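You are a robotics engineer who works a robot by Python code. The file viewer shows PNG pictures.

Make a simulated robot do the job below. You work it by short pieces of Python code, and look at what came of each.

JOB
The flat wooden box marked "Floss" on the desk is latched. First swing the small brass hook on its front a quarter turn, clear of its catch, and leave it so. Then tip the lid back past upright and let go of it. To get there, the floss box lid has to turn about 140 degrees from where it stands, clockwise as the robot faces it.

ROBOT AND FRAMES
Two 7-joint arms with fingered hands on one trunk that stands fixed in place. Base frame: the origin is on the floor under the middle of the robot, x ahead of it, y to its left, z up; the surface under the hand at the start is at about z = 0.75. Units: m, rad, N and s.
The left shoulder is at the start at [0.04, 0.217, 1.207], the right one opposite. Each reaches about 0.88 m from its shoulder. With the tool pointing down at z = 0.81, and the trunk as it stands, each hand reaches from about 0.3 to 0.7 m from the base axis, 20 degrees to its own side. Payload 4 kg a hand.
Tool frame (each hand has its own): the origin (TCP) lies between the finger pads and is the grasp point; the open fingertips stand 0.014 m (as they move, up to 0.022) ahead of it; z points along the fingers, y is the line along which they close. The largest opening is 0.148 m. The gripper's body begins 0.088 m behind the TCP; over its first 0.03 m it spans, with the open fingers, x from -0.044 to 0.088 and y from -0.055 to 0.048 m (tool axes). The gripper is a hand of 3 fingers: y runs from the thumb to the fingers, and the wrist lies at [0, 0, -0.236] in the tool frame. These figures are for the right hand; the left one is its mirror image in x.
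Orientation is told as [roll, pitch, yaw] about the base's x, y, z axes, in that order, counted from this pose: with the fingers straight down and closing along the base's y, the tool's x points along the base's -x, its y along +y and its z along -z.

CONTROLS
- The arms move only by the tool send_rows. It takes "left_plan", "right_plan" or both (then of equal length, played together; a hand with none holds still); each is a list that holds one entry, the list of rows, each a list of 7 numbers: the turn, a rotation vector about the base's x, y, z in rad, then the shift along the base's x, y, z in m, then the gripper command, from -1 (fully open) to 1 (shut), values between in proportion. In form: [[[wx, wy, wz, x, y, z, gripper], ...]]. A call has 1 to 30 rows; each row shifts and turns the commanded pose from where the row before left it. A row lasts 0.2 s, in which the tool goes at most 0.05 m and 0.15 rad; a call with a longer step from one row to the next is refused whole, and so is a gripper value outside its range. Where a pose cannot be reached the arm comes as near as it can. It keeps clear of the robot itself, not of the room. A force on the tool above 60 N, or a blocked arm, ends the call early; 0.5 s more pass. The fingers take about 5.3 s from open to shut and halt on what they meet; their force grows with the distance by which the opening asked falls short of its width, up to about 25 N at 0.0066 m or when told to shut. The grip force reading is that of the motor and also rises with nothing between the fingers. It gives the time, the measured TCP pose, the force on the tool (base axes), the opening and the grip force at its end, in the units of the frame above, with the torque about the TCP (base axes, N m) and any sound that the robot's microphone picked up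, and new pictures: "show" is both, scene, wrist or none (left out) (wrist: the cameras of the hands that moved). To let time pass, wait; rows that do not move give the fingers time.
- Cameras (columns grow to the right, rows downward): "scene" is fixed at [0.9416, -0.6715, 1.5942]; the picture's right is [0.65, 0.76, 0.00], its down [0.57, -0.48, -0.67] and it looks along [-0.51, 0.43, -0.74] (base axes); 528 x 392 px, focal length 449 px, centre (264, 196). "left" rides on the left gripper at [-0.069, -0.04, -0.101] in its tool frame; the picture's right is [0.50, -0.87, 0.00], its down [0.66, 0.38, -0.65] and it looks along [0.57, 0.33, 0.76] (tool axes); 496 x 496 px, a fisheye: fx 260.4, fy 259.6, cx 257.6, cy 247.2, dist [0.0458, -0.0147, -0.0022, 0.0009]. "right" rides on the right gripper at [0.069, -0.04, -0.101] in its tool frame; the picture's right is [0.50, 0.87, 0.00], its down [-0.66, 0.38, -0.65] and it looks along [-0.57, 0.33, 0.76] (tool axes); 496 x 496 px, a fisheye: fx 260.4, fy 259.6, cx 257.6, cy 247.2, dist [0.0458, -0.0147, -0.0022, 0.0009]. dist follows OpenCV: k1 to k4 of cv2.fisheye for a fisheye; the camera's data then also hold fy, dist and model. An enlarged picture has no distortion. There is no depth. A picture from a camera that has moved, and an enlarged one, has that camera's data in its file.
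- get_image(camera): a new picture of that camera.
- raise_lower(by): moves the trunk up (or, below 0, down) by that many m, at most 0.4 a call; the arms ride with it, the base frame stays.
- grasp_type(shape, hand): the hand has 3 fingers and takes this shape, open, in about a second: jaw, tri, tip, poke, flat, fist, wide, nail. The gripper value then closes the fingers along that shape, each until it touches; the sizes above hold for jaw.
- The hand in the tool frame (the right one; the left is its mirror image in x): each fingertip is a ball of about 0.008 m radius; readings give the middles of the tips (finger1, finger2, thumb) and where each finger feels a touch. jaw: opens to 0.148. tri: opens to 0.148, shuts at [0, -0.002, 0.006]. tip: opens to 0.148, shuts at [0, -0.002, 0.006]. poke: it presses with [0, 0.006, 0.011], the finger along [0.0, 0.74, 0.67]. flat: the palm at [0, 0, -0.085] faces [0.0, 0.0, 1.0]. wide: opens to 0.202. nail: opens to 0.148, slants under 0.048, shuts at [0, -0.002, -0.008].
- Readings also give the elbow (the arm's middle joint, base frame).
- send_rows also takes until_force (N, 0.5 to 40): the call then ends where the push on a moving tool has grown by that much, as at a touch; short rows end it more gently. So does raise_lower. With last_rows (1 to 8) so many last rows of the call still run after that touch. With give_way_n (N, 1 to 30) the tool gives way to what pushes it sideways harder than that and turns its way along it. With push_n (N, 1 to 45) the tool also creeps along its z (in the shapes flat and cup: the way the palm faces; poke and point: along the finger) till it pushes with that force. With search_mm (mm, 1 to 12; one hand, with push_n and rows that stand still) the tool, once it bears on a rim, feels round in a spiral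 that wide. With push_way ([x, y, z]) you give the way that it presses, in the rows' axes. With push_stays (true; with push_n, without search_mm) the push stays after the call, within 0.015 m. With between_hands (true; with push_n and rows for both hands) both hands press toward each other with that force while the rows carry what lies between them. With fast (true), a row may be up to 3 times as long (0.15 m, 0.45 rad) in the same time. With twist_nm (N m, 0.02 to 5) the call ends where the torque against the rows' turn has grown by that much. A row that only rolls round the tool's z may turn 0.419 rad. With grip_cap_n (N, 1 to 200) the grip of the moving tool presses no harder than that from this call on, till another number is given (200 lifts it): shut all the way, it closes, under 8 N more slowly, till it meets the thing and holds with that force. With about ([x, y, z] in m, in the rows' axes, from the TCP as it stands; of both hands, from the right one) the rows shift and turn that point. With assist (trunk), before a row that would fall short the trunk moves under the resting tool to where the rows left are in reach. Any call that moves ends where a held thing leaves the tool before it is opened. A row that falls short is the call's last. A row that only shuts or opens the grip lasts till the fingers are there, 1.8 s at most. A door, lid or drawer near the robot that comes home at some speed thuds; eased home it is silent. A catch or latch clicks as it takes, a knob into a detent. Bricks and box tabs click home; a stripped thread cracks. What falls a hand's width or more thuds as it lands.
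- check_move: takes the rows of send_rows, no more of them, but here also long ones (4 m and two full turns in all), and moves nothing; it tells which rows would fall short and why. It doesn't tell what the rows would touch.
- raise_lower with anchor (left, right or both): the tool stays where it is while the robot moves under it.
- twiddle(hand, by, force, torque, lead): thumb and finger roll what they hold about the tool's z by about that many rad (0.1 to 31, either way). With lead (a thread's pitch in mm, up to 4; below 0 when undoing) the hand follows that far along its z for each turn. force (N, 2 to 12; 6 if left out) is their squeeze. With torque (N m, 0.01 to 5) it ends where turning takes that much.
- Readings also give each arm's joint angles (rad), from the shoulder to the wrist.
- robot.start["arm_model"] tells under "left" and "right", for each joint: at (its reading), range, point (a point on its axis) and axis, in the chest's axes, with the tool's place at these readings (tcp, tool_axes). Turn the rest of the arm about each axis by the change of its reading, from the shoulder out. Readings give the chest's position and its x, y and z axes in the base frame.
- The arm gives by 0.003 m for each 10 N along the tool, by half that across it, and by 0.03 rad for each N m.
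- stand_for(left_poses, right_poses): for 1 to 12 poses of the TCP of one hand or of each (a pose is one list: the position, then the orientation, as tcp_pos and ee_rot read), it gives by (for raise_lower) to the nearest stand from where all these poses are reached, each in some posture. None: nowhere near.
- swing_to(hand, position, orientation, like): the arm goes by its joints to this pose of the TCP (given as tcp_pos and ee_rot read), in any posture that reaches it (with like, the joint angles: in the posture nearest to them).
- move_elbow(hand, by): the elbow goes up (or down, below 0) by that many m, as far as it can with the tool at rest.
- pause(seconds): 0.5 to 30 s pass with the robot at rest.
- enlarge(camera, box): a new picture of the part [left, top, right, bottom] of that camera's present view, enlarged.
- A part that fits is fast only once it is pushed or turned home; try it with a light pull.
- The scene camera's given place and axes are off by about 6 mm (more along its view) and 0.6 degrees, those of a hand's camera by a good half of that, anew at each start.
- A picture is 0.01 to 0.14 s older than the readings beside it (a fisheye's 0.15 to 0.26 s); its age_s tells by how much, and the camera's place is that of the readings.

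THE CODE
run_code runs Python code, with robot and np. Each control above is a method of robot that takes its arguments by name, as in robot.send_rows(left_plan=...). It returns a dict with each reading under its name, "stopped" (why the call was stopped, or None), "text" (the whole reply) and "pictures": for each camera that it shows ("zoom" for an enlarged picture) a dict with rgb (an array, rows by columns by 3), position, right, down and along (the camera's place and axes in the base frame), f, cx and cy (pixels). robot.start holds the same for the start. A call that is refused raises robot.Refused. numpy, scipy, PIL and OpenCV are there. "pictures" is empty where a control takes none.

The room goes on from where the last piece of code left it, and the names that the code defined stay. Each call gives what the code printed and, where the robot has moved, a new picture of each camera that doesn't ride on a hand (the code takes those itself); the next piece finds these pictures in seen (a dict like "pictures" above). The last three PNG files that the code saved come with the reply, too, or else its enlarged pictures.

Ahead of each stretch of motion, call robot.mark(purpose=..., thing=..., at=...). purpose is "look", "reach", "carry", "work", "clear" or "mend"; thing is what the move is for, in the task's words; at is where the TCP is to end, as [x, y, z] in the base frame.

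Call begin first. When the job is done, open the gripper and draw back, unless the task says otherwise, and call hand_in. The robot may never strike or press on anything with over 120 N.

Request:
begin()

```text
The code runs in /workdir/runs/start0.
t: 0.0
left_tcp_pos: [0.5031, 0.0203, 1.1556]
left_ee_rot: [0.001, 0.001, -0.002]
left_contact_force: [-0.1, 0.1, -0.4]
left_wrist_torque: [-0.01, 0.01, 0.0]
left_gripper_width: 0.1477
left_gripper_force: 0.1
left_shape: jaw
left_fingertips: [[-0.071, 0.0406, 0.0056], [0.0714, 0.0409, 0.0066], [-0.0005, -0.0817, 0.0064]]
left_joint angles: [1.932, 0.22, -1.529, 1.407, -1.998, 2.166, -1.105]
left_elbow: [0.3766, 0.2685, 1.3368]
right_tcp_pos: [0.3437, -0.295, 1.1999]
right_ee_rot: [0.002, 0.001, 0.0]
right_contact_force: [-0.2, 0.2, -0.1]
right_wrist_torque: [0.02, 0.01, 0.02]
right_gripper_width: 0.1478
right_gripper_force: 0.1
right_shape: jaw
right_fingertips: [[0.0709, 0.0417, 0.0063], [-0.0714, 0.0413, 0.0061], [-0.0002, -0.0825, 0.0061]]
right_joint angles: [-0.164, 2.407, 0.464, 2.079, -1.227, 1.599, 1.782]
right_elbow: [0.1121, -0.4505, 1.4789]
trunk travel left (down, up): [-0.378, 0.128]
chest position: [0.0045, -0.0024, 1.2064]
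chest axes: [[1.0, 0.0, -0.0039], [0.0, 1.0, 0.0012], [0.0039, -0.0012, 1.0]]
at 0 s; pictures: scene
```

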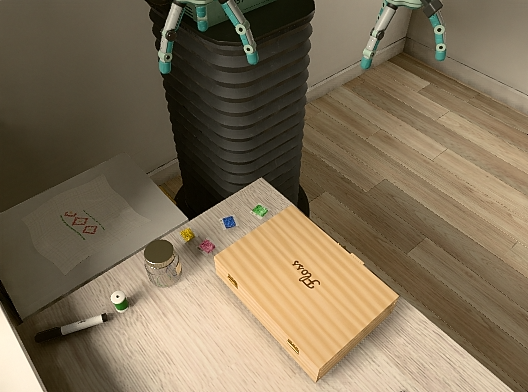

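```python
from PIL import Image
import json
print(robot.start.keys())
print(robot.start['arm_model'])
def sv(p,name):
    Image.fromarray(np.array(p['rgb']).astype(np.uint8)).save(name)
z=robot.enlarge(camera='scene',box=[200,190,410,392])
print(z['text'])
sv(z['pictures']['zoom'],'z.png')
L0=robot.get_image(camera='left')['pictures']['left'];sv(L0,'l.png')
R0=robot.get_image(camera='right')['pictures']['right'];sv(R0,'r.png')
for p in (robot.start['pictures']['scene'],z['pictures']['zoom'],L0,R0):
    print({k:v for k,v in p.items() if k!='rgb'})
```

```text
dict_keys(['stopped', 'text', 't', 'left_tcp_pos', 'left_ee_rot', 'left_contact_force', 'left_wrist_torque', 'left_gripper_width', 'left_gripper_force', 'left_shape', 'left_fingertips', 'left_joint angles', 'left_elbow', 'right_tcp_pos', 'right_ee_rot', 'right_contact_force', 'right_wrist_torque', 'right_gripper_width', 'right_gripper_force', 'right_shape', 'right_fingertips', 'right_joint angles', 'right_elbow', 'trunk travel left (down, up)', 'chest position', 'chest axes', 'pictures', 'arm_model'])
{'left': {'at': [1.93138, 0.22061, -1.52821, 1.40708, -1.99788, 2.16595, -1.1041], 'range': [[-1.15192, 2.96706], [-0.40143, 2.56563], [-2.56563, 2.56563], [0.03491, 2.51327], [-2.86234, 2.86234], [-2.86234, 2.86234], [-3.00197, 3.00197]], 'point': [[0.0353, 0.1479, 0.0008], [0.0353, 0.218, 0.0007], [0.1352, 0.2421, 0.0388], [0.3739, 0.2688, 0.1312], [0.4298, 0.1978, 0.1564], [0.4931, 0.0229, 0.1893], [0.4935, 0.0228, 0.1343]], 'axis': [[0.0, -1.0, 0.0012], [-0.3566, 0.0011, 0.9343], [-0.9116, -0.2193, -0.3477], [0.3649, -0.0426, -0.9301], [-0.3351, 0.926, -0.1739], [0.386, 0.7741, 0.5017], [-0.007, 0.0015, 1.0]], 'slides': [False, False, False, False, False, False, False], 'tcp': [0.4947, 0.0225, -0.0464], 'tool_axes':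 [[-1.0, -0.0001, -0.007], [-0.0001, 1.0, -0.0015], [0.007, -0.0015, -1.0]]}, 'right': {'at': [-0.16441, 2.40733, 0.46496, 2.07834, -1.22697, 1.59925, 1.78146], 'range': [[-1.15192, 2.96706], [-0.40143, 2.56563], [-2.56563, 2.56563], [0.03491, 2.51327], [-2.86234, 2.86234], [-2.86234, 2.86234], [-3.00197, 3.00197]], 'point': [[0.0353, -0.1449, 0.0011], [0.0353, -0.2151, 0.0012], [0.0483, -0.2884, 0.0816], [0.1066, -0.4495, 0.2738], [0.1904, -0.4074, 0.2755], [0.3331, -0.291, 0.2334], [0.3336, -0.291, 0.1784]], 'axis': [[0.0, -1.0, 0.0012], [-0.9871, 0.0002, 0.1599], [0.1187, -0.6691, 0.7336], [-0.3469, 0.6644, 0.662], [0.7554, 0.6163, -0.2226], [-0.1766, 0.847, -0.5015], [0.0081, 0.0002, -1.0]], 'slides': [False, False, False, False, False, False, False], 'tcp': [0.335, -0.2909, -0.0022], 'tool_axes': [[-1.0, 0.0005, -0.0081], [0.0005, 1.0, 0.0002], [0.0081, 0.0002, -1.0]]}}
1.94 times; it has an f, cx and cy of its own
{'position': array([ 0.9416, -0.6715,  1.5942]), 'right': array([0.6467, 0.7627, 0.    ]), 'down': array([ 0.5669, -0.4807, -0.669 ]), 'along': array([-0.5103,  0.4327, -0.7432]), 'f': 449.4, 'cx': 264.0, 'cy': 196.0, 'age_s': 0.032}
{'position': array([ 0.9416, -0.6715,  1.5942]), 'right': array([0.6467, 0.7627, 0.    ]), 'down': array([ 0.5669, -0.4807, -0.669 ]), 'along': array([-0.5103,  0.4327, -0.7432]), 'f': 872.2, 'cx': 184.4, 'cy': 11.6, 'age_s': 0.032}
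{'position': array([ 0.5735, -0.0203,  1.2556]), 'right': array([-0.5002, -0.8659, -0.0018]), 'down': array([-0.6538,  0.3764,  0.6564]), 'along': array([-0.5676,  0.3295, -0.7544]), 'f': 260.4, 'cx': 257.6, 'cy': 247.2, 'fy': 259.6, 'dist': array([ 0.0458, -0.0147, -0.0022,  0.0009]), 'model': 'fisheye', 'age_s': 0.187}
{'position': array([ 0.2732, -0.3332,  1.2995]), 'right': array([-0.4985,  0.8669,  0.0021]), 'down': array([0.6563, 0.3758, 0.6543]), 'along': array([ 0.5664,  0.3275, -0.7562]), 'f': 260.4, 'cx': 257.6, 'cy': 247.2, 'fy': 259.6, 'dist': array([ 0.0458, -0.0147, -0.0022,  0.0009]), 'model': 'fisheye', 'age_s': 0.208}
at 0 s; pictures: z.png, l.png, r.png
```

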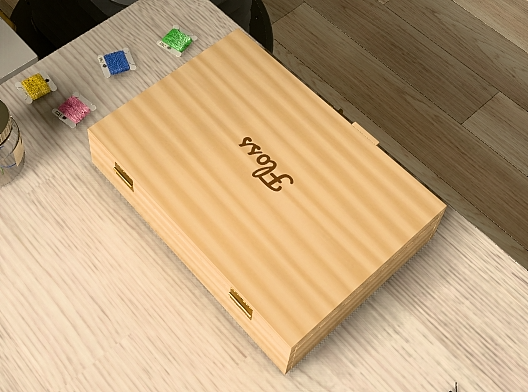

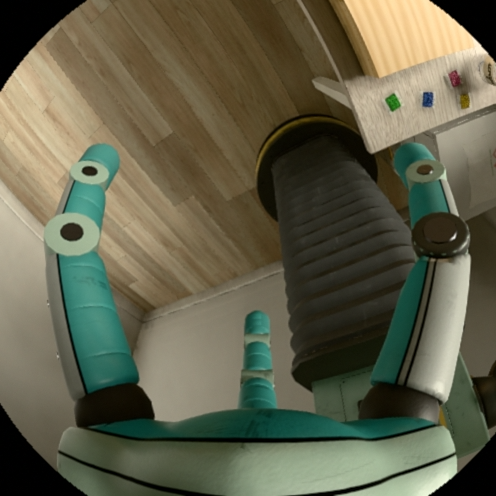

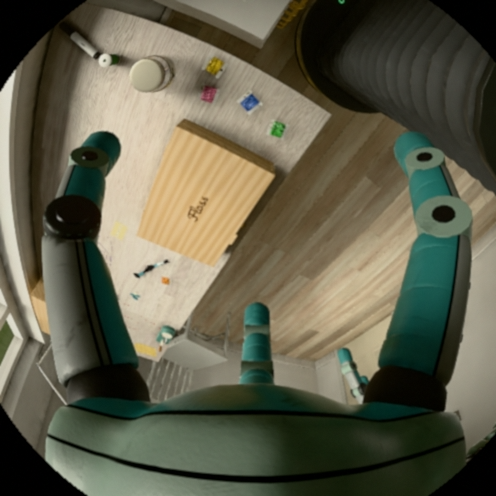

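```python
import cv2
def ray(p,u,v):
    if p.get('model')=='fisheye':
        K=np.array([[p['f'],0,p['cx']],[0,p['fy'],p['cy']],[0,0,1]])
        xy=cv2.fisheye.undistortPoints(np.array([[[u,v]]],float),K,np.array(p['dist'],float))[0,0]
    else:
        xy=[(u-p['cx'])/p['f'],(v-p['cy'])/p.get('fy',p['f'])]
    d=xy[0]*np.array(p['right'])+xy[1]*np.array(p['down'])+np.array(p['along'])
    return np.array(p['position']),d/np.linalg.norm(d)
def onz(p,u,v,z):
    o,d=ray(p,u,v);return o+d*(z-o[2])/d[2]
def tri(*rs):
    A=np.zeros((3,3));b=np.zeros(3)
    for o,d in rs:
        M=np.eye(3)-np.outer(d,d);A+=M;b+=M@o
    x=np.linalg.solve(A,b)
    return x,[round(float(np.linalg.norm(np.cross(x-o,d))),4) for o,d in rs]
def proj(p,X):
    d=np.array(X)-p['position'];c=np.array([d@p['right'],d@p['down'],d@p['along']])
    if p.get('model')=='fisheye':
        r=np.hypot(c[0],c[1]);th=np.arctan2(r,c[2]);k=p['dist']
        td=th*(1+k[0]*th**2+k[1]*th**4+k[2]*th**6+k[3]*th**8)
        return np.array([p['cx']+p['f']*td*c[0]/r,p['cy']+p['fy']*td*c[1]/r])
    return np.array([p['cx']+p['f']*c[0]/c[2],p['cy']+p.get('fy',p['f'])*c[1]/c[2]])
np.set_printoptions(precision=4,suppress=True)
Z0=z['pictures']['zoom']
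ZR=robot.enlarge(camera='right',box=[125,110,295,280])['pictures']['zoom'];sv(ZR,'zr.png')
ZL=robot.enlarge(camera='left',box=[290,0,420,130])['pictures']['zoom'];sv(ZL,'zl.png')
ZS=robot.enlarge(camera='scene',box=[305,215,393,281])['pictures']['zoom'];sv(ZS,'zs.png')
for p in (ZR,ZL,ZS):
    print({k:v for k,v in p.items() if k!='rgb'})
```

```text
{'position': array([ 0.2732, -0.3332,  1.2995]), 'right': array([-0.4985,  0.8669,  0.0021]), 'down': array([0.6563, 0.3758, 0.6543]), 'along': array([ 0.5664,  0.3275, -0.7562]), 'f': 644.9, 'cx': 393.1, 'cy': 407.1, 'age_s': 0.208}
{'position': array([ 0.5735, -0.0203,  1.2556]), 'right': array([-0.5002, -0.8659, -0.0018]), 'down': array([-0.6538,  0.3764,  0.6564]), 'along': array([-0.5676,  0.3295, -0.7544]), 'f': 422.6, 'cx': -9.6, 'cy': 699.7, 'age_s': 0.187}
{'position': array([ 0.9416, -0.6715,  1.5942]), 'right': array([0.6467, 0.7627, 0.    ]), 'down': array([ 0.5669, -0.4807, -0.669 ]), 'along': array([-0.5103,  0.4327, -0.7432]), 'f': 2669.3, 'cx': -240.8, 'cy': -112.8, 'age_s': 0.032}
at 0 s; pictures: zr.png, zl.png, zs.png
```

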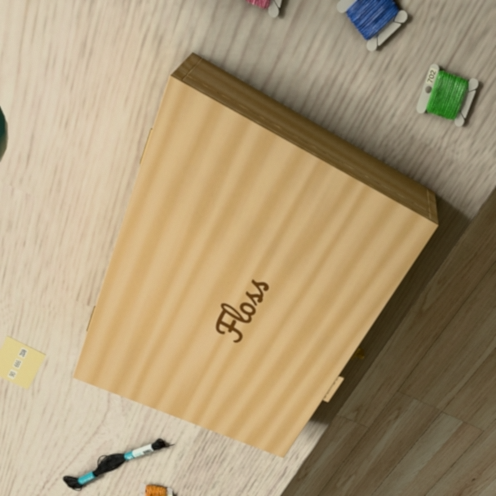

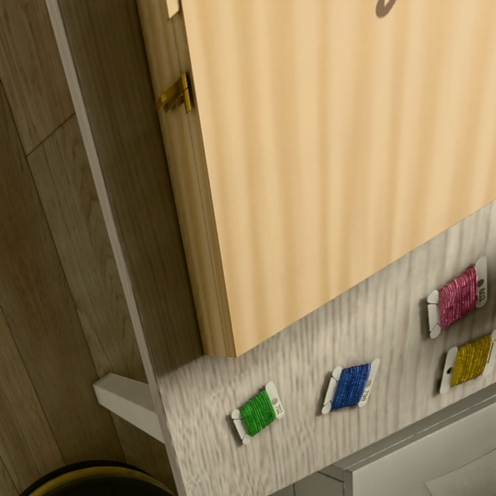

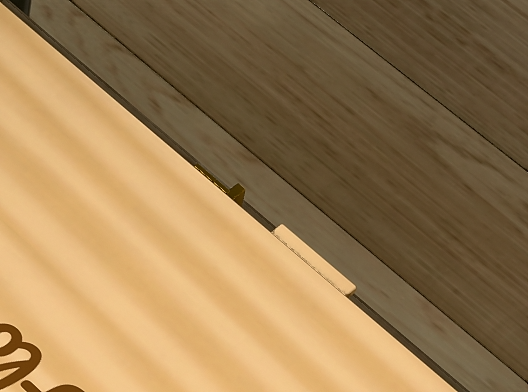

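```python
cs={'front_near':((240,29),(438,225)),'back_near':((88,128),(171,76)),'back_far':((293,346),(74,377)),'front_far':((446,206),(284,457))}
C={}
for k,(a,b) in cs.items():
    rs=[ray(Z0,*a),ray(ZR,*b)]
    if k=='front_near': rs.append(ray(ZL,237,357))
    C[k],e=tri(*rs);print(k,C[k],e)
print('green',tri(ray(Z0,176,39),ray(ZR,447,95),ray(ZL,258,413)))
print('bottom front near',tri(ray(ZR,436,195),ray(ZL,204,354)))
print('hook',tri(ray(ZS,238,186),ray(ZL,162,100)),tri(ray(ZS,238,186),ray(ZR,362,355)))
print('tab',tri(ray(ZS,281,225),ray(ZL,169,18),ray(ZR,344,379)),tri(ray(ZS,356,287),ray(ZR,329,402)))
u,v=proj(L0,tri(ray(ZS,238,186),ray(ZL,162,100))[0]);print(u,v)
ZL2=robot.enlarge(camera='left',box=[int(u-17),0,int(u+23),40])['pictures']['zoom'];sv(ZL2,'zl.png')
```

```text
front_near [ 0.4596 -0.1841  0.8053] [0.0065, 0.0042, 0.0042]
back_near [ 0.4579 -0.4044  0.8014] [0.004, 0.004]
back_far [ 0.7714 -0.4041  0.801 ] [0.0051, 0.0051]
front_far [ 0.7721 -0.1815  0.7997] [0.0031, 0.0031]
green (array([ 0.3846, -0.2192,  0.7442]), [0.0046, 0.0042, 0.0032])
bottom front near (array([ 0.4578, -0.1844,  0.7405]), [0.0026, 0.0026])
hook (array([ 0.6178, -0.1703,  0.7979]), [0.0019, 0.0019]) (array([ 0.6152, -0.1678,  0.7879]), [0.004, 0.004])
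tab (array([ 0.6415, -0.1775,  0.8034]), [0.0039, 0.0031, 0.0035]) (array([ 0.6765, -0.1737,  0.7987]), [0.0028, 0.0028])
328.49939168810135 -4.025203293384209
at 0 s; pictures: zl.png
```

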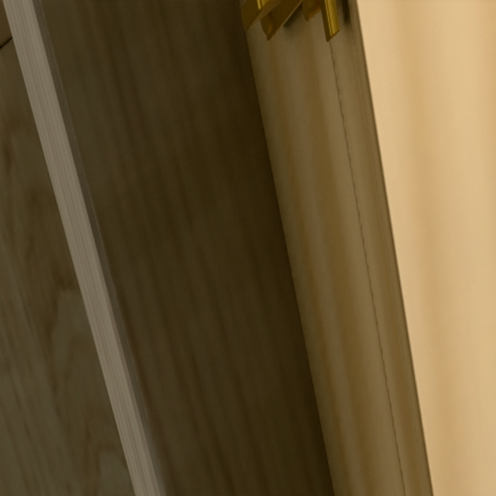

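```python
for i,b in enumerate(([310,0,352,8],[305,0,365,20])):
    try:
        r=robot.enlarge(camera='left',box=b);print(r['text']);p=r['pictures']['zoom'];sv(p,f'zl{i}.png')
        if i==0: ZL2=p
        else: ZL3=p
    except Exception as e: print(e)
```

```text
7.11 times; it has an f, cx and cy of its own
4.92 times; it has an f, cx and cy of its own
at 0 s; pictures: zl0.png, zl1.png
```

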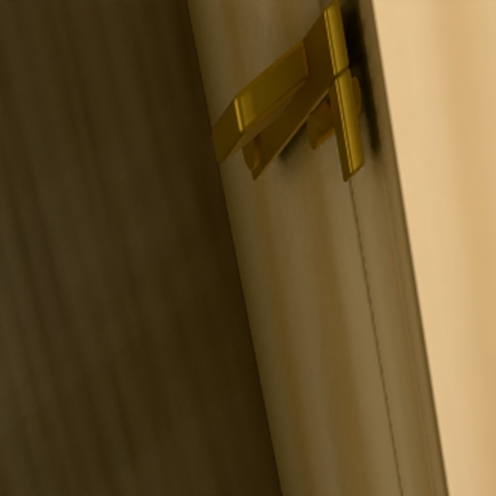

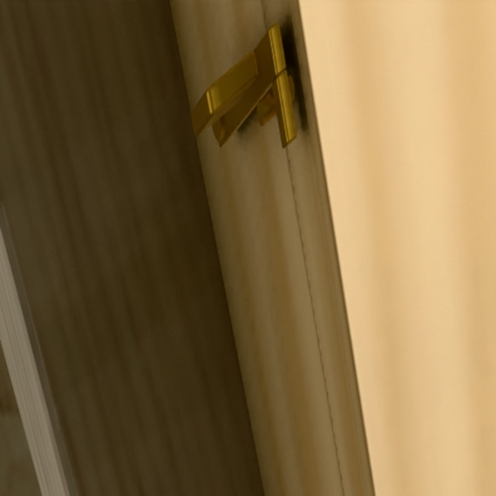

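```python
def ony(p,u,v,y):
    o,d=ray(p,u,v);return o+d*(y-o[1])/d[1]
for zt in (0.802,0.808):
    a=onz(ZL,237,357,zt);b=onz(ZL3,299,2,zt);c=onz(ZL3,373,494,zt);print('top edge',a,b,c)
    yf=b[1]
    print('bottom',ony(ZL3,170,2,yf),'seam',ony(ZL3,288,160,yf))
    for n,uv,dy in (('bill tip',(290,143),.005),('hook top far',(274,27),.005),('bottom near',(220,146),.005),('pivot',(218,130),.006),('fin root top',(255,63),.005),('fin out top',(213,100),.017),('fin out bottom',(195,122),.017),('pin',(265,110),.007)):
        print(n,ony(ZL3,*uv,yf+dy))
S0=robot.start['pictures']['scene']
print('desk edge',onz(ZL,60,2,.745),onz(ZL,185,494,.745), onz(S0,263,178,.745),onz(S0,510,391,.745))
print('jar top',tri(ray(S0,160,251),ray(R0,147,74)))
print('spool top',tri(ray(S0,118,297),ray(R0,105,60)))
print('note',onz(R0,119,231,.745),'skein',onz(R0,152,268,.745))
print('hinge',tri(ray(Z0,124,177),ray(ZR,146,145)),tri(ray(Z0,241,304),ray(ZR,91,318)))
ZH=robot.enlarge(camera='scene',box=[255,320,343,386])['pictures']['zoom'];sv(ZH,'zh.png')
ZH2=robot.enlarge(camera='scene',box=[195,240,283,306])['pictures']['zoom'];sv(ZH2,'zh2.png')
ZL4=robot.enlarge(camera='left',box=[270,0,380,4])['pictures']['zoom'];sv(ZL4,'zl4.png')
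```

```text
top edge [ 0.4575 -0.1897  0.802 ] [ 0.6192 -0.189   0.802 ] [ 0.5417 -0.1887  0.802 ]
bottom [ 0.6415 -0.189   0.7315] seam [ 0.6017 -0.189   0.7839]
bill tip [ 0.6027 -0.184   0.8003]
hook top far [ 0.6188 -0.184   0.8017]
bottom near [ 0.6129 -0.184   0.761 ]
pivot [ 0.6151 -0.183   0.7646]
fin root top [ 0.6176 -0.184   0.789 ]
fin out top [ 0.6166 -0.172   0.7981]
fin out bottom [ 0.6169 -0.172   0.7855]
pin [ 0.61   -0.182   0.7958]
top edge [ 0.459  -0.1875  0.808 ] [ 0.6186 -0.1868  0.808 ] [ 0.5421 -0.1865  0.808 ]
bottom [ 0.6406 -0.1868  0.7384] seam [ 0.6013 -0.1868  0.7901]
bill tip [ 0.6023 -0.1818  0.8065]
hook top far [ 0.6182 -0.1818  0.8079]
bottom near [ 0.6124 -0.1818  0.7678]
pivot [ 0.6145 -0.1808  0.7713]
fin root top [ 0.617  -0.1818  0.7954]
fin out top [ 0.6159 -0.1698  0.8048]
fin out bottom [ 0.6162 -0.1698  0.7924]
pin [ 0.6095 -0.1798  0.8021]
desk edge [ 0.6928 -0.141   0.745 ] [ 0.3456 -0.1402  0.745 ] [ 0.3081 -0.1378  0.745 ] [ 1.0153 -0.1443  0.745 ]
jar top (array([ 0.3824, -0.4904,  0.8181]), [0.0057, 0.0057])
spool top (array([ 0.3944, -0.6048,  0.7751]), [0.0049, 0.0049])
note [ 0.8343 -0.4731  0.745 ] skein [ 0.9325 -0.3418  0.745 ]
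hinge (array([ 0.5228, -0.4077,  0.7844]), [0.0054, 0.0054]) (array([ 0.707 , -0.4079,  0.7846]), [0.0053, 0.0053])
at 0 s; pictures: zh.png, zh2.png, zl4.png
```

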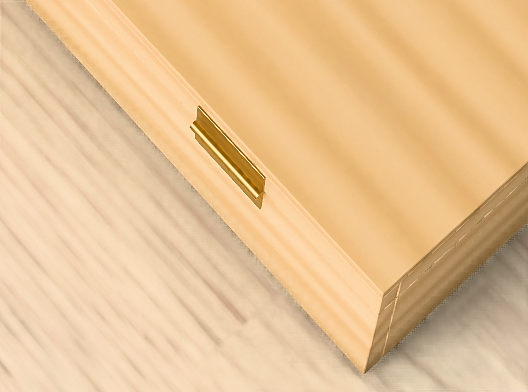

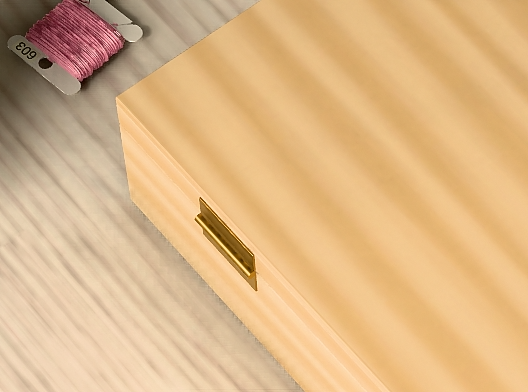

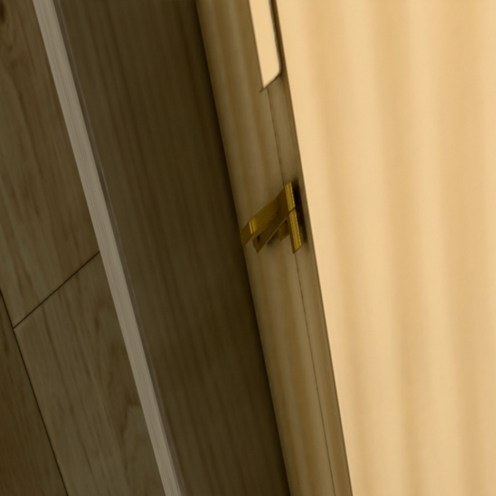

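```python
from scipy.spatial.transform import Rotation as Rot, Slerp
from scipy.optimize import least_squares
R00=np.diag([-1.,1,-1])
def Rof(e): return Rot.from_euler('xyz',e).as_matrix()@R00
def eof(R): return Rot.from_matrix(R@R00.T).as_euler('xyz')
AM=robot.start['arm_model']
CH=np.array(robot.start['chest position']);CA=np.array(robot.start['chest axes']).T
def fk(h,q,dz=0):
    m=AM[h];R=np.eye(3);t=np.zeros(3);pts=[]
    for i in range(7):
        a=np.array(m['axis'][i]);a/=np.linalg.norm(a);p=np.array(m['point'][i])
        pts.append(R@p+t)
        Ri=Rot.from_rotvec(a*(q[i]-m['at'][i])).as_matrix()
        t=t+R@(p-Ri@p);R=R@Ri
    o=CH+[0,0,dz]
    return o+CA@(R@np.array(m['tcp'])+t),CA@R@np.array(m['tool_axes']).T,[o+CA@p for p in pts]
def ik(h,P,R,q0,dz=0,w=0.003):
    rg=np.array(AM[h]['range']);q0=np.clip(q0,rg[:,0]+.021,rg[:,1]-.021)
    def f(q):
        p,r,_=fk(h,q,dz);return np.r_[p-P,.3*Rot.from_matrix(r@R.T).as_rotvec(),w*(q-q0)]
    s=least_squares(f,q0,bounds=(rg[:,0]+.02,rg[:,1]-.02));return s.x,np.linalg.norm(s.fun[:6])
print(fk('left',AM['left']['at'])[:2])
robot.mark(purpose='reach',thing='brass hook',at=[0.585,-0.14,0.80])
S=robot.grasp_type(shape='poke',hand='left');print(S['text'])
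L1=robot.get_image(camera='left')['pictures']['left'];sv(L1,'l.png')
p=robot.enlarge(camera='right',box=[310,330,400,420])['pictures']['zoom'];sv(p,'z.png')
```

```text
(array([0.499 , 0.0202, 1.1581]), array([[-1.    , -0.0001,  0.0031],
       [-0.0001,  1.    , -0.0003],
       [-0.0031, -0.0003, -1.    ]]))
t: 1.6
left_tcp_pos: [0.503, 0.0204, 1.1554]
left_ee_rot: [0.001, 0.001, -0.002]
left_contact_force: [0.3, -0.8, -0.3]
left_wrist_torque: [0.03, 0.0, 0.02]
left_gripper_width: 0.0
left_gripper_force: 0.1
left_shape: poke
left_fingertips: [[-0.0159, 0.0088, -0.0313], [0.0152, 0.0095, -0.029], [0.0003, 0.0053, 0.0045]]
left_joint angles: [1.932, 0.22, -1.529, 1.407, -1.998, 2.166, -1.105]
left_elbow: [0.3766, 0.2685, 1.3368]
right_tcp_pos: [0.3435, -0.2949, 1.1995]
right_ee_rot: [0.004, 0.001, 0.0]
right_contact_force: [0.5, 0.4, 0.6]
right_wrist_torque: [0.01, 0.04, -0.03]
right_gripper_width: 0.1478
right_gripper_force: 0.2
right_shape: jaw
right_fingertips: [[0.0709, 0.0417, 0.0063], [-0.0714, 0.0413, 0.0061], [-0.0002, -0.0825, 0.0061]]
right_joint angles: [-0.166, 2.407, 0.464, 2.079, -1.227, 1.599, 1.782]
right_elbow: [0.1174, -0.4498, 1.4795]
trunk travel left (down, up): [-0.378, 0.128]
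chest position: [0.0045, -0.0024, 1.2064]
chest axes: [[1.0, 0.0, -0.0039], [0.0, 1.0, 0.0012], [0.0039, -0.0012, 1.0]]
at 2 s; pictures: scene, l.png, z.png
```

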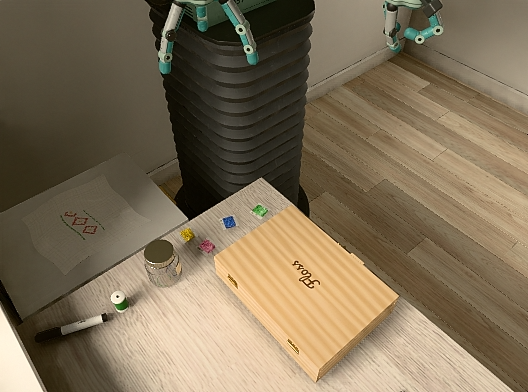

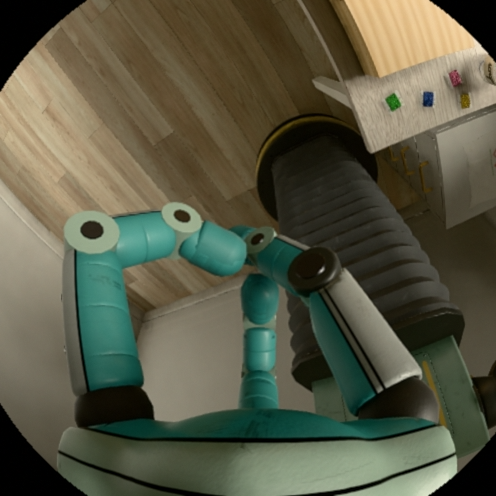

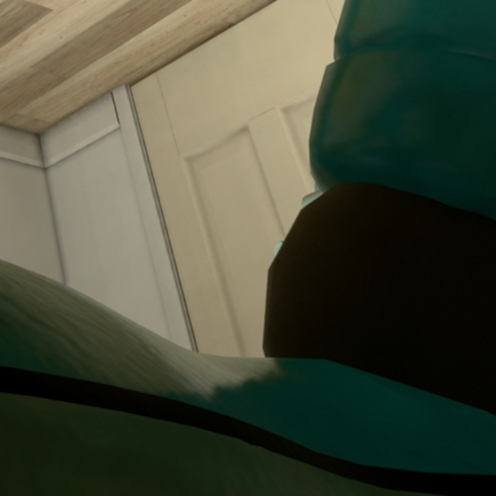

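```python
HS=robot.enlarge(camera='scene',box=[365,0,453,66])['pictures']['zoom'];sv(HS,'z.png')
HL=robot.enlarge(camera='left',box=[150,170,350,330])['pictures']['zoom'];sv(HL,'zl.png')
def totool(S,h,X): return Rof(S[h+'_ee_rot']).T@(X-np.array(S[h+'_tcp_pos']))
def fromtool(S,h,x): return Rof(S[h+'_ee_rot'])@np.array(x)+np.array(S[h+'_tcp_pos'])
for t in S['left_fingertips']:
    X=fromtool(S,'left',t);print(proj(HS,X),proj(HL,X),proj(L1,X))
HS2=robot.enlarge(camera='scene',box=[150,0,270,90])['pictures']['zoom'];sv(HS2,'z2.png')
for t in S['right_fingertips']:
    X=fromtool(S,'right',t);print(proj(HS2,X),proj(R0,X))
```

```text
[250.8103 177.2893] [175.8134 295.2589] [217.6039 270.843 ]
[170.6528 145.9148] [266.2349 382.4326] [256.6291 307.9357]
[176.7263 266.9769] [249.8946 217.5403] [249.5025 237.3249]
[228.1213 108.5528] [406.082  162.5423]
[441.922  247.6253] [255.1018 320.0488]
[ 64.1901 285.6548] [101.7586 162.8887]
at 2 s; pictures: z.png, zl.png, z2.png
```

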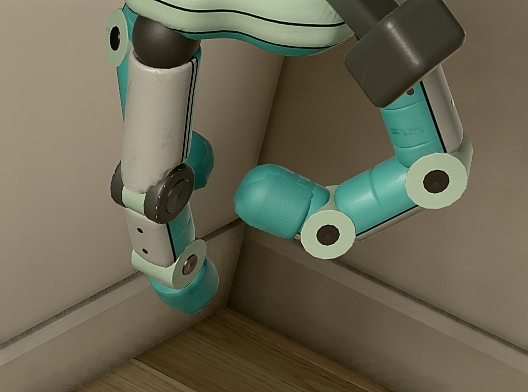

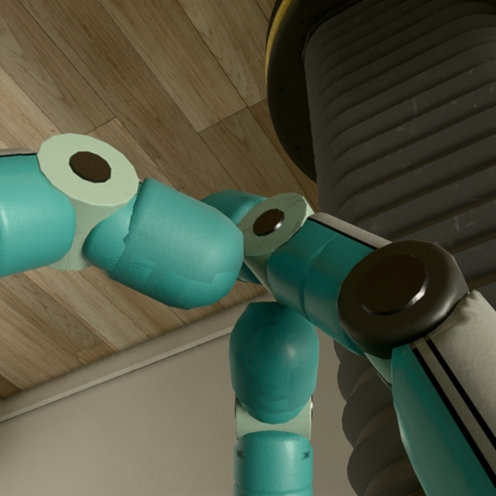

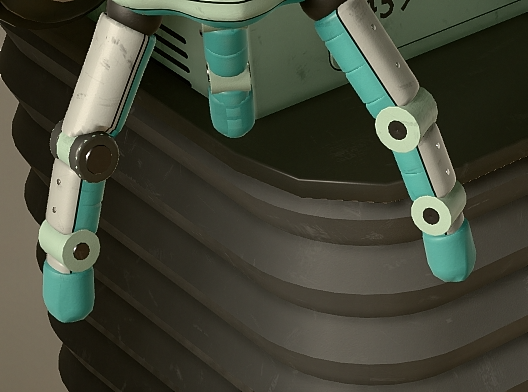

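```python
# joint discs: intersect rays with the finger's side planes
def onplane_tool(p,uv,n,off,S=S,h='left'):
    o,d=ray(p,*uv);R=Rof(S[h+'_ee_rot']);o=totool(S,h,o);d=R.T@d;n=np.array(n)
    return o+d*(off-o@n)/(d@n)-n*off
n1=[-.5,-.866,0]
print('f1 DIP',onplane_tool(HL,(90,167),n1,.009),onplane_tool(HS,(328,235),n1,.009))
print('f1 PIP',onplane_tool(L1,(91,230),n1,.009),onplane_tool(HS,(436,181),n1,.009))
print('th DIP',onplane_tool(HL,(269,221),[-1,0,0],.009),onplane_tool(HS,(190,264),[-1,0,0],.009))
print('th PIP',onplane_tool(HL,(392,283),[-1,0,0],.012),onplane_tool(HS,(176,195),[-1,0,0],.012))
def caps(chain,rs,n=5):
    out=[]
    for i in range(len(chain)-1):
        for t in np.linspace(0,1,n): out.append(np.r_[np.array(chain[i])*(1-t)+np.array(chain[i+1])*t,rs[i]*(1-t)+rs[i+1]*t])
    return out
TIP=np.array([0.0003,0.0053,0.0045])
hand=caps([(0,-.011,-.011),(0,-.034,-.032),(0,-.037,-.08)],[.011,.013,.012])
for s in (-1,1):
    hand+=caps([(s*.016,.009,-.030),(s*.032,.0185,-.019),(s*.056,.033,-.031),(s*.032,.0185,-.08)],[.009,.011,.012,.012])
hand+=[np.r_[0,0,-.125,.05],np.r_[-.075,-.044,-.11,.024],np.r_[0,0,-.18,.045],np.r_[0,0,-.236,.05]]
hand=np.array(hand)
def boxd(P,lo,hi):
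    return np.linalg.norm(np.maximum(np.maximum(np.array(lo)-P,P-np.array(hi)),0),axis=1)
def Rl(yaw,pitch,roll):
    # tool z: toward -y, yawed to +x, pitched down; tool y up
    y,p=np.radians([yaw,pitch]);z=np.array([np.sin(y)*np.cos(p),-np.cos(y)*np.cos(p),-np.sin(p)])
    x=np.cross([0,0,1],z);x/=np.linalg.norm(x)
    return np.c_[x,np.cross(z,x),z]@Rot.from_euler('z',roll,degrees=True).as_matrix()
q0=np.array(S['left_joint angles'])
for yaw in (15,30,40):
  for pitch in (30,45,60):
    for roll in (-30,0,30):
        R=Rl(yaw,pitch,roll);t=np.array([.635,-.170,.775]);P=t-R@TIP
        H=hand[:,:3]@R.T+P
        cb=(boxd(H,(.458,-.404,.745),(.772,-.185,.804))-hand[:,3]).min()
        cd=(boxd(H,(.308,-.9,.70),(1.5,-.139,.746))-hand[:,3]).min()
        es=[]
        for dz in (0,-.1,-.2):
            q,e=ik('left',np.array([.655,-.175,.78])-R@TIP,R,q0,dz);es.append((round(e,3),round(q[3],2)))
        print(yaw,pitch,roll,'f',R@[0,.74,.67],'cb %.3f cd %.3f'%(cb,cd),np.array(es).ravel(),q.round(2))
```

```text
f1 DIP [-0.0334  0.0193 -0.0199] [-0.0389  0.0225 -0.0217]
f1 PIP [-0.0553  0.0319 -0.0445] [-0.0614  0.0354 -0.0439]
th DIP [-0.     -0.005  -0.0129] [-0.     -0.0024 -0.0034]
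th PIP [ 0.     -0.0261 -0.0424] [-0.     -0.0237 -0.0352]
15 30 -30 f [ 0.5905 -0.7742  0.22  ] cb 0.006 cd 0.008 [0.017 0.2   0.    0.7   0.    0.96 ] [ 1.66 -0.01 -2.29  0.96 -2.62 -0.51 -1.02]
15 30 0 f [ 0.2459 -0.9179  0.3059] cb 0.007 cd 0.006 [0.019 0.2   0.    0.68  0.    0.95 ] [ 1.63 -0.   -2.24  0.95 -2.74 -0.51 -1.47]
15 30 30 f [-0.1243 -0.9657  0.22  ] cb 0.017 cd 0.010 [0.021 0.19  0.    0.64  0.    0.92 ] [ 1.02 -0.13 -0.53  0.92 -2.36  1.32  1.4 ]
15 45 -30 f [ 0.5973 -0.7996 -0.0206] cb -0.001 cd 0.018 [0.062 0.94  0.047 1.08  0.042 1.17 ] [ 1.56  0.07 -1.79  1.17 -1.57  0.66 -2.98]
15 45 0 f [ 0.258  -0.963   0.0495] cb 0.000 cd 0.016 [0.017 0.2   0.001 0.6   0.    0.82 ] [ 1.77 -0.17 -2.51  0.82 -2.78 -0.7  -1.08]
15 45 30 f [-0.1175 -0.9911 -0.0206] cb 0.008 cd 0.019 [0.019 0.19  0.    0.56  0.    0.79 ] [ 1.2  -0.14 -0.77  0.79 -2.38  1.42  1.52]
15 60 -30 f [ 0.5877 -0.7639 -0.2598] cb -0.006 cd 0.024 [0.065 0.86  0.055 1.    0.055 1.09 ] [ 1.67 -0.04 -1.89  1.09 -1.57  0.88 -2.98]
15 60 0 f [ 0.2526 -0.9426 -0.2102] cb -0.007 cd 0.023 [0.088 1.03  0.086 1.2   0.094 1.33 ] [ 1.84 -0.07 -2.23  1.33 -1.57  0.46 -2.98]
15 60 30 f [-0.127  -0.9554 -0.2598] cb -0.001 cd 0.024 [0.03  0.19  0.008 0.19  0.    0.28 ] [ 1.49 -0.32 -1.24  0.28 -1.98  1.43  1.41]
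30 30 -30 f [ 0.7708 -0.595   0.22  ] cb 0.001 cd 0.005 [0.   0.63 0.   1.05 0.   1.24] [ 1.37  0.15 -1.6   1.24 -2.    0.47 -2.58]
30 30 0 f [ 0.4751 -0.8229  0.3059] cb -0.004 cd 0.004 [0.   0.6  0.   1.04 0.   1.23] [ 1.67  0.05 -2.17  1.23 -2.63  0.02 -1.76]
30 30 30 f [ 0.1299 -0.965   0.22  ] cb 0.000 cd 0.010 [0.   0.58 0.   1.03 0.   1.22] [ 1.67  0.05 -2.18  1.22 -2.84  0.01 -2.06]
30 45 -30 f [ 0.7839 -0.6177 -0.0206] cb -0.004 cd 0.018 [0.014 0.74  0.    0.95  0.    1.09 ] [ 1.42  0.04 -1.49  1.09 -1.98  0.91 -2.85]
30 45 0 f [ 0.4985 -0.8634  0.0495] cb -0.009 cd 0.016 [0.029 0.87  0.018 1.07  0.019 1.21 ] [ 1.71  0.   -2.08  1.21 -1.58  0.42 -2.98]
30 45 30 f [ 0.143  -0.9877 -0.0206] cb -0.004 cd 0.019 [0.005 0.56  0.003 0.94  0.004 1.09 ] [ 1.87 -0.18 -2.55  1.09 -2.84 -0.29 -1.5 ]
30 60 -30 f [ 0.7654 -0.5858 -0.2598] cb -0.006 cd 0.024 [0.026 0.63  0.012 0.77  0.009 0.86 ] [ 1.63 -0.13 -1.82  0.86 -1.6   1.03 -2.98]
30 60 0 f [ 0.4879 -0.8451 -0.2102] cb -0.011 cd 0.023 [0.052 0.89  0.047 1.07  0.052 1.19 ] [ 1.79 -0.09 -2.12  1.19 -1.57  0.67 -2.98]
30 60 30 f [ 0.1246 -0.9558 -0.2598] cb -0.010 cd 0.024 [0.068 1.    0.068 1.2   0.079 1.35 ] [ 1.96 -0.19 -2.49  1.35 -1.57  0.22 -2.98]
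40 30 -30 f [ 0.8624 -0.4521  0.22  ] cb -0.002 cd 0.005 [0.   0.81 0.   1.17 0.   1.35] [ 1.46  0.12 -1.76  1.35 -2.57  0.53 -1.82]
40 30 0 f [ 0.6108 -0.7279  0.3059] cb -0.010 cd 0.002 [0.   0.8  0.   1.16 0.   1.35] [ 1.58  0.08 -1.99  1.35 -2.68  0.4  -1.95]
40 30 30 f [ 0.2955 -0.9278  0.22  ] cb -0.012 cd 0.009 [0.   0.79 0.   1.16 0.   1.34] [ 1.66  0.05 -2.12  1.34 -2.84  0.33 -2.16]
40 45 -30 f [ 0.8792 -0.4722 -0.0206] cb -0.004 cd 0.018 [0.   0.74 0.   1.06 0.   1.19] [ 1.49  0.03 -1.64  1.19 -2.15  0.86 -2.4 ]
40 45 0 f [ 0.6409 -0.7638  0.0495] cb -0.011 cd 0.015 [0.002 0.75  0.    1.05  0.    1.19 ] [ 1.53  0.03 -1.72  1.19 -2.08  0.79 -2.89]
40 45 30 f [ 0.3124 -0.9479 -0.0206] cb -0.012 cd 0.019 [0.008 0.8   0.003 1.06  0.009 1.23 ] [ 1.86 -0.13 -2.38  1.23 -1.6   0.22 -2.98]
40 60 -30 f [ 0.8555 -0.4439 -0.2598] cb -0.006 cd 0.024 [0.007 0.41  0.    0.74  0.    0.86 ] [ 1.53 -0.14 -1.57  0.86 -2.01  1.21 -2.81]
40 60 0 f [ 0.6273 -0.7476 -0.2102] cb -0.011 cd 0.023 [0.03  0.76  0.021 0.94  0.024 1.06 ] [ 1.76 -0.13 -2.06  1.06 -1.58  0.8  -2.98]
40 60 30 f [ 0.2886 -0.9196 -0.2598] cb -0.012 cd 0.024 [0.05  0.93  0.049 1.13  0.059 1.29 ] [ 1.93 -0.19 -2.4   1.29 -1.57  0.41 -2.98]
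at 2 s; pictures: none, as the robot has not moved
```

```python
hand=caps([(0,-.006,-.011),(0,-.026,-.041),(0,-.037,-.09)],[.011,.014,.012])
for s in (-1,1):
    hand+=caps([(s*.016,.009,-.030),(s*.035,.020,-.020),(s*.057,.033,-.044),(s*.032,.0185,-.09)],[.009,.012,.012,.012])
hand+=[np.r_[0,0,-.125,.05],np.r_[-.075,-.044,-.11,.024],np.r_[0,0,-.18,.045],np.r_[0,0,-.236,.05]]
hand=np.array(hand)
def simpath(h,q,P0,Ra,P1,Rb,dz,n=12):
    sl=Slerp([0,1],Rot.from_matrix([Ra,Rb]));em=0;qs=[]
    for t in np.linspace(0,1,n+1)[1:]:
        q,e=ik(h,P0*(1-t)+P1*t,sl(t).as_matrix(),q,dz);em=max(em,e);qs.append(q)
    return np.array(qs),em
PL=np.array(S['left_tcp_pos']);RL=Rof(S['left_ee_rot'])
for dz in (-.1,-.2):
 for yaw,pitch,roll in ((10,20,0),(10,20,20),(20,20,0),(20,20,20),(20,12,10),(15,25,10),(25,10,20),(15,15,0)):
    R=Rl(yaw,pitch,roll);t=np.array([.635,-.170,.775]);P=t-R@TIP
    H=hand[:,:3]@R.T+P
    cb=(boxd(H,(.458,-.404,.745),(.772,-.185,.804))-hand[:,3]).min()
    cd=(boxd(H,(.308,-.9,.70),(1.5,-.139,.746))-hand[:,3]).min()
    P1=np.array([.59,-.14,.80])
    qs,e=simpath('left',q0,PL+[0,0,dz],RL,P1,R,dz)
    qs2,e2=simpath('left',qs[-1],P1,R,np.array([.655,-.17,.775]),R,dz,3)
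    print(dz,yaw,pitch,roll,'cb %.3f cd %.3f e %.3f %.3f'%(cb,cd,e,e2),qs[-1].round(2),qs2[-1].round(2),fk('left',qs2[-1],dz)[2][3].round(2))
R=Rl(15,20,10)
print(robot.stand_for(left_poses=[list(p)+list(eof(R)) for p in ([.59,-.14,.80],[.655,-.17,.775],[.655,-.19,.88])])['text'])
```

```text
-0.1 10 20 0 cb 0.015 cd 0.007 e 0.003 0.004 [ 1.36  0.2  -2.01  1.14 -2.68 -0.48 -1.96] [ 1.2  -0.18 -2.06  0.2  -2.64 -1.06 -1.58] [0.36 0.12 0.97]
-0.1 10 20 20 cb 0.018 cd 0.009 e 0.000 0.004 [ 0.78  0.08 -0.72  1.14 -1.91  1.08  1.43] [ 1.08 -0.21 -0.58  0.2  -1.69  1.17  0.77] [0.36 0.12 0.96]
-0.1 20 20 0 cb 0.008 cd 0.007 e 0.020 0.000 [ 1.29  0.27 -1.87  1.33 -2.56 -0.12 -2.32] [ 1.29 -0.01 -2.06  0.75 -2.51 -0.51 -1.97] [0.39 0.19 0.99]
-0.1 20 20 20 cb 0.011 cd 0.009 e 0.041 0.000 [ 1.3   0.27 -1.88  1.33 -2.48 -0.12 -2.74] [ 1.3  -0.01 -2.1   0.75 -2.44 -0.52 -2.35] [0.39 0.19 1.  ]
-0.1 20 12 10 cb 0.011 cd 0.002 e 0.058 0.000 [ 1.17  0.28 -1.76  1.27 -2.46 -0.25 -2.64] [ 1.19 -0.01 -1.94  0.64 -2.45 -0.65 -2.24] [0.37 0.18 0.96]
-0.1 15 25 10 cb 0.011 cd 0.011 e 0.008 0.000 [ 1.43  0.2  -2.07  1.26 -2.6  -0.26 -2.24] [ 1.34 -0.08 -2.21  0.61 -2.57 -0.68 -1.89] [0.39 0.16 1.01]
-0.1 25 10 20 cb 0.008 cd 0.002 e 0.078 0.000 [ 1.01  0.3  -1.53  1.34 -2.72 -0.09 -2.81] [ 1.1   0.05 -1.69  0.78 -2.65 -0.46 -2.53] [0.36 0.2  0.94]
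-0.1 15 15 0 cb 0.013 cd 0.004 e 0.028 0.000 [ 1.31  0.23 -1.97  1.21 -2.36 -0.41 -2.34] [ 1.22 -0.1  -2.13  0.45 -2.39 -0.86 -1.86] [0.37 0.15 0.97]
-0.2 10 20 0 cb 0.015 cd 0.007 e 0.000 0.000 [ 1.58  0.26 -2.03  1.34 -2.71 -0.38 -1.82] [ 1.48  0.02 -2.08  0.77 -2.67 -0.74 -1.61] [0.4  0.2  0.96]
-0.2 10 20 20 cb 0.018 cd 0.009 e 0.000 0.000 [ 0.89  0.11 -0.7   1.34 -2.03  1.18  1.7 ] [ 1.04 -0.08 -0.66  0.77 -1.89  1.18  1.31] [0.36 0.17 0.84]
-0.2 20 20 0 cb 0.008 cd 0.007 e 0.002 0.000 [ 1.52  0.31 -1.91  1.51 -2.62 -0.01 -2.12] [ 1.51  0.09 -2.06  1.05 -2.54 -0.33 -1.91] [0.4  0.22 0.97]
-0.2 20 20 20 cb 0.011 cd 0.009 e 0.020 0.000 [ 1.52  0.31 -1.91  1.51 -2.51 -0.01 -2.58] [ 1.53  0.08 -2.1   1.05 -2.44 -0.35 -2.33] [0.4  0.22 0.98]
-0.2 20 12 10 cb 0.011 cd 0.002 e 0.038 0.000 [ 1.35  0.35 -1.74  1.49 -2.35 -0.07 -2.7 ] [ 1.42  0.11 -1.98  1.03 -2.32 -0.42 -2.36] [0.4  0.23 0.94]
-0.2 15 25 10 cb 0.011 cd 0.011 e 0.000 0.000 [ 1.66  0.24 -2.09  1.43 -2.72 -0.2  -1.98] [ 1.57  0.03 -2.17  0.93 -2.67 -0.52 -1.79] [0.41 0.2  0.99]
-0.2 25 10 20 cb 0.008 cd 0.002 e 0.062 0.000 [ 1.18  0.36 -1.5   1.56 -2.57  0.13 -2.92] [ 1.3   0.16 -1.75  1.12 -2.44 -0.21 -2.7 ] [0.39 0.25 0.9 ]
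-0.2 15 15 0 cb 0.013 cd 0.004 e 0.011 0.000 [ 1.49  0.3  -1.94  1.42 -2.45 -0.25 -2.21] [ 1.47  0.06 -2.08  0.91 -2.43 -0.58 -1.92] [0.4  0.21 0.95]
by: -0.3
at 2 s; pictures: scene
```

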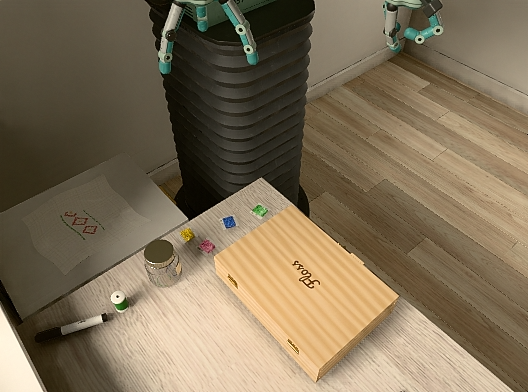

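```python
HY,HZ=-0.407,0.788
def Rx(a): return Rot.from_euler('x',a,degrees=True).as_matrix()
def lidpose(ang,tilt,flip,x=.483,r=.195,n=.012):
    t=np.radians(tilt);z=np.array([np.cos(t),-np.sin(t),0]);y=np.array([0,0,1.])*(-1 if flip else 1)
    R=Rx(ang)@np.c_[np.cross(y,z),y,z]
    return np.array([x,HY,HZ])+Rx(ang)@[0,r,n],R
for ypr in ((15,20,10),(15,25,10),(20,25,10),(20,25,25),(20,30,25),(25,20,20),(25,25,30),(15,35,30),(20,25,-20)):
    R=Rl(*ypr)
    print(ypr,robot.stand_for(left_poses=[list(p)+list(eof(R)) for p in ([.59,-.14,.80],[.65,-.167,.775],[.65,-.185,.87])])['text'])
qr=np.array(S['right_joint angles']);PR=np.array(S['right_tcp_pos']);RR=Rof(S['right_ee_rot'])
for dz in (-.2,):
  for tilt in (20,45):
    for flip in (0,1):
        P,R=lidpose(22,tilt,flip)
        qs,e=simpath('right',qr,PR+[0,0,dz],RR,P,R,dz)
        print(dz,tilt,flip,'approach',round(e,3),qs[-1].round(2),'turn',np.linalg.norm(Rot.from_matrix(R@RR.T).as_rotvec()).round(2))
        q=qs[-1]
        for a in range(30,141,10):
            q,e=ik('right',*lidpose(a,tilt,flip),q,dz)
            if a in (60,100,140): print('   ',a,round(e,3),q.round(2),fk('right',q,dz)[2][3].round(2))
        print(robot.stand_for(right_poses=[list(lidpose(a,tilt,flip)[0])+list(eof(lidpose(a,tilt,flip)[1])) for a in (22,60,100,140)],left_poses=[[.65,-.167,.775]+list(eof(Rl(20,25,25)))]*4)['text'])
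```

```text
(15, 20, 10) by: -0.3
(15, 25, 10) by: -0.3
(20, 25, 10) by: -0.3
(20, 25, 25) by: -0.3
(20, 30, 25) by: -0.2
(25, 20, 20) by: -0.3
(25, 25, 30) by: -0.3
(15, 35, 30) by: -0.2
(20, 25, -20) by: -0.3
-0.2 20 0 approach 0.102 [-1.13  2.27  0.83  2.49  0.8  -1.93  2.98] turn 2.49
    60 0.044 [-1.13  1.86  1.27  2.49  1.   -1.58  2.98] [ 0.16 -0.56  1.06]
    100 0.0 [-1.12  1.41  1.37  2.26  1.2  -0.88  2.72] [ 0.02 -0.58  0.99]
    140 0.0 [-0.77  1.25  0.89  1.73  2.31 -0.58  1.8 ] [-0.01 -0.57  0.93]
by: None
-0.2 20 1 approach 0.14 [-0.75  2.55  0.77  2.49 -2.84  1.76  2.08] turn 1.65
    60 0.055 [-0.48  2.07  0.61  2.49 -2.84  1.4   2.37] [ 0.15 -0.53  1.16]
    100 0.0 [-0.74  1.39  1.05  2.26 -2.4   0.96  2.17] [ 0.02 -0.58  0.97]
    140 0.0 [-0.46  1.15  0.77  1.73 -1.43  0.78  1.6 ] [ 0.   -0.56  0.88]
by: None
-0.2 45 0 approach 0.147 [-1.13  2.4   1.06  2.29  1.45 -2.12  2.98] turn 2.71
    60 0.048 [-0.28  2.53  0.33  2.28  1.57 -1.06  2.98] [ 0.15 -0.42  1.29]
    100 0.0 [ 0.01  1.69  0.34  2.    1.93 -1.27  2.51] [ 0.07 -0.58  1.06]
    140 0.0 [ 0.15  1.28  0.34  1.31  2.51 -1.56  2.1 ] [ 0.08 -0.57  0.92]
by: -0.3
-0.2 45 1 approach 0.118 [-0.92  2.55  0.9   2.41 -2.84  2.13  1.97] turn 1.4
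    60 0.0 [-0.82  2.21  1.06  2.42 -2.72  1.96  2.13] [ 0.22 -0.5   1.16]
    100 0.0 [-0.81  1.62  1.25  2.   -2.01  1.41  1.75] [ 0.08 -0.58  1.03]
    140 0.0 [-0.93  1.53  0.98  1.31 -0.96  1.23  1.06] [ 0.06 -0.58  1.  ]
by: -0.3
at 2 s; pictures: scene
```

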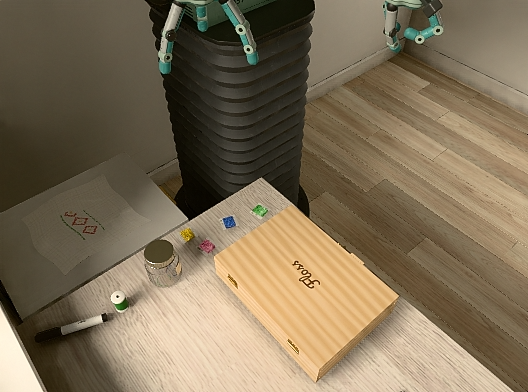

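```python
def rows_through(P,R,poses,g,step=None,turn=None):
    rows=[]
    for i,(P1,R1) in enumerate(poses):
        w=Rot.from_matrix(R1@R.T).as_rotvec();d=np.array(P1)-P
        n=1 if step is None else max(1,int(np.ceil(max(np.linalg.norm(d)/step,np.linalg.norm(w)/turn))))
        rows+=[[float(v) for v in np.r_[w/n,d/n,g]]]*n
        P,R=np.array(P1),R1
    return rows
up=np.array([0,0,.2])
for ypr in ((20,25,10),(20,30,25),(15,25,20),(20,25,-20)):
    R=Rl(*ypr)
    r=robot.check_move(left_plan=[rows_through(PL,RL,[(np.array(p)+up,R) for p in ([.59,-.13,.80],[.60,-.17,.79],[.65,-.167,.775],[.65,-.185,.87],[.65,-.26,.96])],1)])
    print(ypr,r['text'])
for a0 in (35,50):
  for tilt,x in ((35,.485),(55,.50),(70,.54)):
    for flip in (0,1):
        ps=[lidpose(a,tilt,flip,x=x) for a in [a0]+list(range(60,141,20))]
        ps=[(ps[0][0]-.05*ps[0][1][:,2],ps[0][1])]+ps
        r=robot.check_move(right_plan=[rows_through(PR,RR,[(p+up,R) for p,R in ps],0)])
        print(a0,tilt,flip,r['text'][:420])
```

```text
(20, 25, 10) every row is in reach
left fingertips at the last pose, as now bent (base frame): [[0.624, -0.241, 1.18], [0.655, -0.235, 1.184], [0.651, -0.266, 1.164]]
(20, 30, 25) every row is in reach
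left fingertips at the last pose, as now bent (base frame): [[0.623, -0.241, 1.178], [0.653, -0.239, 1.188], [0.65, -0.266, 1.163]]
(15, 25, 20) every row is in reach
left fingertips at the last pose, as now bent (base frame): [[0.625, -0.238, 1.177], [0.655, -0.237, 1.186], [0.649, -0.266, 1.163]]
(20, 25, -20) every row is in reach
left fingertips at the last pose, as now bent (base frame): [[0.631, -0.243, 1.187], [0.657, -0.23, 1.177], [0.653, -0.265, 1.163]]
35 35 0 right hand would fall short: row 1, 2, 3, 4 (row 1: joint 2, 7 at its end (1 is at the shoulder); short by 0.088 m and 1.693 rad; another posture of the arm reaches the last pose; with assist the robot looks for a place from which the rows are in reach)
right fingertips at the last pose, as now bent (base frame): [[0.53, -0.63, 1.11], [0.449, -0.541, 1.035], [0.489, -0.507, 1.167]]
35 35 1 right hand would fall short: row 1, 2, 3, 4 (row 1: joint 2, 4 at its end (1 is at the shoulder); short by 0.051 m and 0.489 rad; another posture of the arm reaches the last pose; with assist the robot looks for a place from which the rows are in reach)
right fingertips at the last pose, as now bent (base frame): [[0.449, -0.488, 1.098], [0.53, -0.578, 1.173], [0.489, -0.612, 1.041]]
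35 55 0 right hand would fall short: row 1, 2, 3, 4, 5, 6 (row 1: joint 2, 7 at its end (1 is at the shoulder); short by 0.111 m and 1.955 rad; another posture of the arm reaches the last pose; with assist the robot looks for a place from which the rows are in reach)
right fingertips at the last pose, as now bent (base frame): [[0.561, -0.615, 1.098], [0.445, -0.553, 1.045], [0.503, -0.506, 1.166]]
35 55 1 right hand would fall short: row 1, 2, 3 (row 1: joint 2 at its end (1 is at the shoulder); short by 0.052 m and 0.349 rad; another posture of the arm reaches the last pose; with assist the robot looks for a place from which the rows are in reach)
right fingertips at the last pose, as now bent (base frame): [[0.445, -0.5, 1.108], [0.561, -0.563, 1.161], [0.503, -0.611, 1.04]]
35 70 0 right hand would fall short: row 1, 2, 3, 4, 5, 6, 7 (row 1: joint 1, 7 at its end (1 is at the shoulder); short by 0.134 m and 1.92 rad; no clear posture reaches the last pose from here; it does with the tool turned by [0.0, -0.332, -0.401] rad about the base axes; with assist the robot looks for a place from which the rows are in reach)
right fingertips at the last pose, as now bent (base frame): [[0.608, -0.602, 1
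35 70 1 right hand would fall short: row 1, 2, 3, 7 (row 1: joint 2 at its end (1 is at the shoulder); short by 0.085 m and 0.419 rad; no clear posture reaches the last pose from here; it does with the tool turned by [0.0, -0.332, -0.401] rad about the base axes; with assist the robot looks for a place from which the rows are in reach)
right fingertips at the last pose, as now bent (base frame): [[0.475, -0.512, 1.118], [0.6
50 35 0 right hand would fall short: row 1, 2, 3, 4 (row 1: joint 2, 7 at its end (1 is at the shoulder); short by 0.059 m and 1.536 rad; another posture of the arm reaches the last pose; with assist the robot looks for a place from which the rows are in reach)
right fingertips at the last pose, as now bent (base frame): [[0.53, -0.63, 1.11], [0.449, -0.541, 1.035], [0.489, -0.507, 1.167]]
50 35 1 right hand would fall short: row 1, 2, 3 (row 1: joint 4 at its end (1 is at the shoulder); short by 0.033 m and 0.367 rad; another posture of the arm reaches the last pose; with assist the robot looks for a place from which the rows are in reach)
right fingertips at the last pose, as now bent (base frame): [[0.449, -0.488, 1.098], [0.53, -0.577, 1.173], [0.489, -0.612, 1.041]]
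50 55 0 right hand would fall short: row 1, 2, 3, 4, 5, 6 (row 1: joint 2, 7 at its end (1 is at the shoulder); short by 0.084 m and 1.85 rad; another posture of the arm reaches the last pose; with assist the robot looks for a place from which the rows are in reach)
right fingertips at the last pose, as now bent (base frame): [[0.561, -0.615, 1.098], [0.445, -0.553, 1.045], [0.503, -0.505, 1.166]]
50 55 1 every row is in reach
right fingertips at the last pose, as now bent (base frame): [[0.445, -0.5, 1.108], [0.561, -0.563, 1.161], [0.503, -0.611, 1.04]]
50 70 0 right hand would fall short: row 1, 2, 3, 4, 5, 6, 7 (row 1: joint 1, 7 at its end (1 is at the shoulder); short by 0.113 m and 1.868 rad; no clear posture reaches the last pose from here; it does with the tool turned by [0.0, -0.332, -0.401] rad about the base axes; with assist the robot looks for a place from which the rows are in reach)
right fingertips at the last pose, as now bent (base frame): [[0.608, -0.602, 
50 70 1 right hand would fall short: row 1, 7 (row 1: joint 2 at its end (1 is at the shoulder); short by 0.023 m and 0.105 rad; no clear posture reaches the last pose from here; it does with the tool turned by [0.0, -0.332, -0.401] rad about the base axes; with assist the robot looks for a place from which the rows are in reach)
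right fingertips at the last pose, as now bent (base frame): [[0.475, -0.512, 1.118], [0.608, -0
at 2 s; pictures: scene
```

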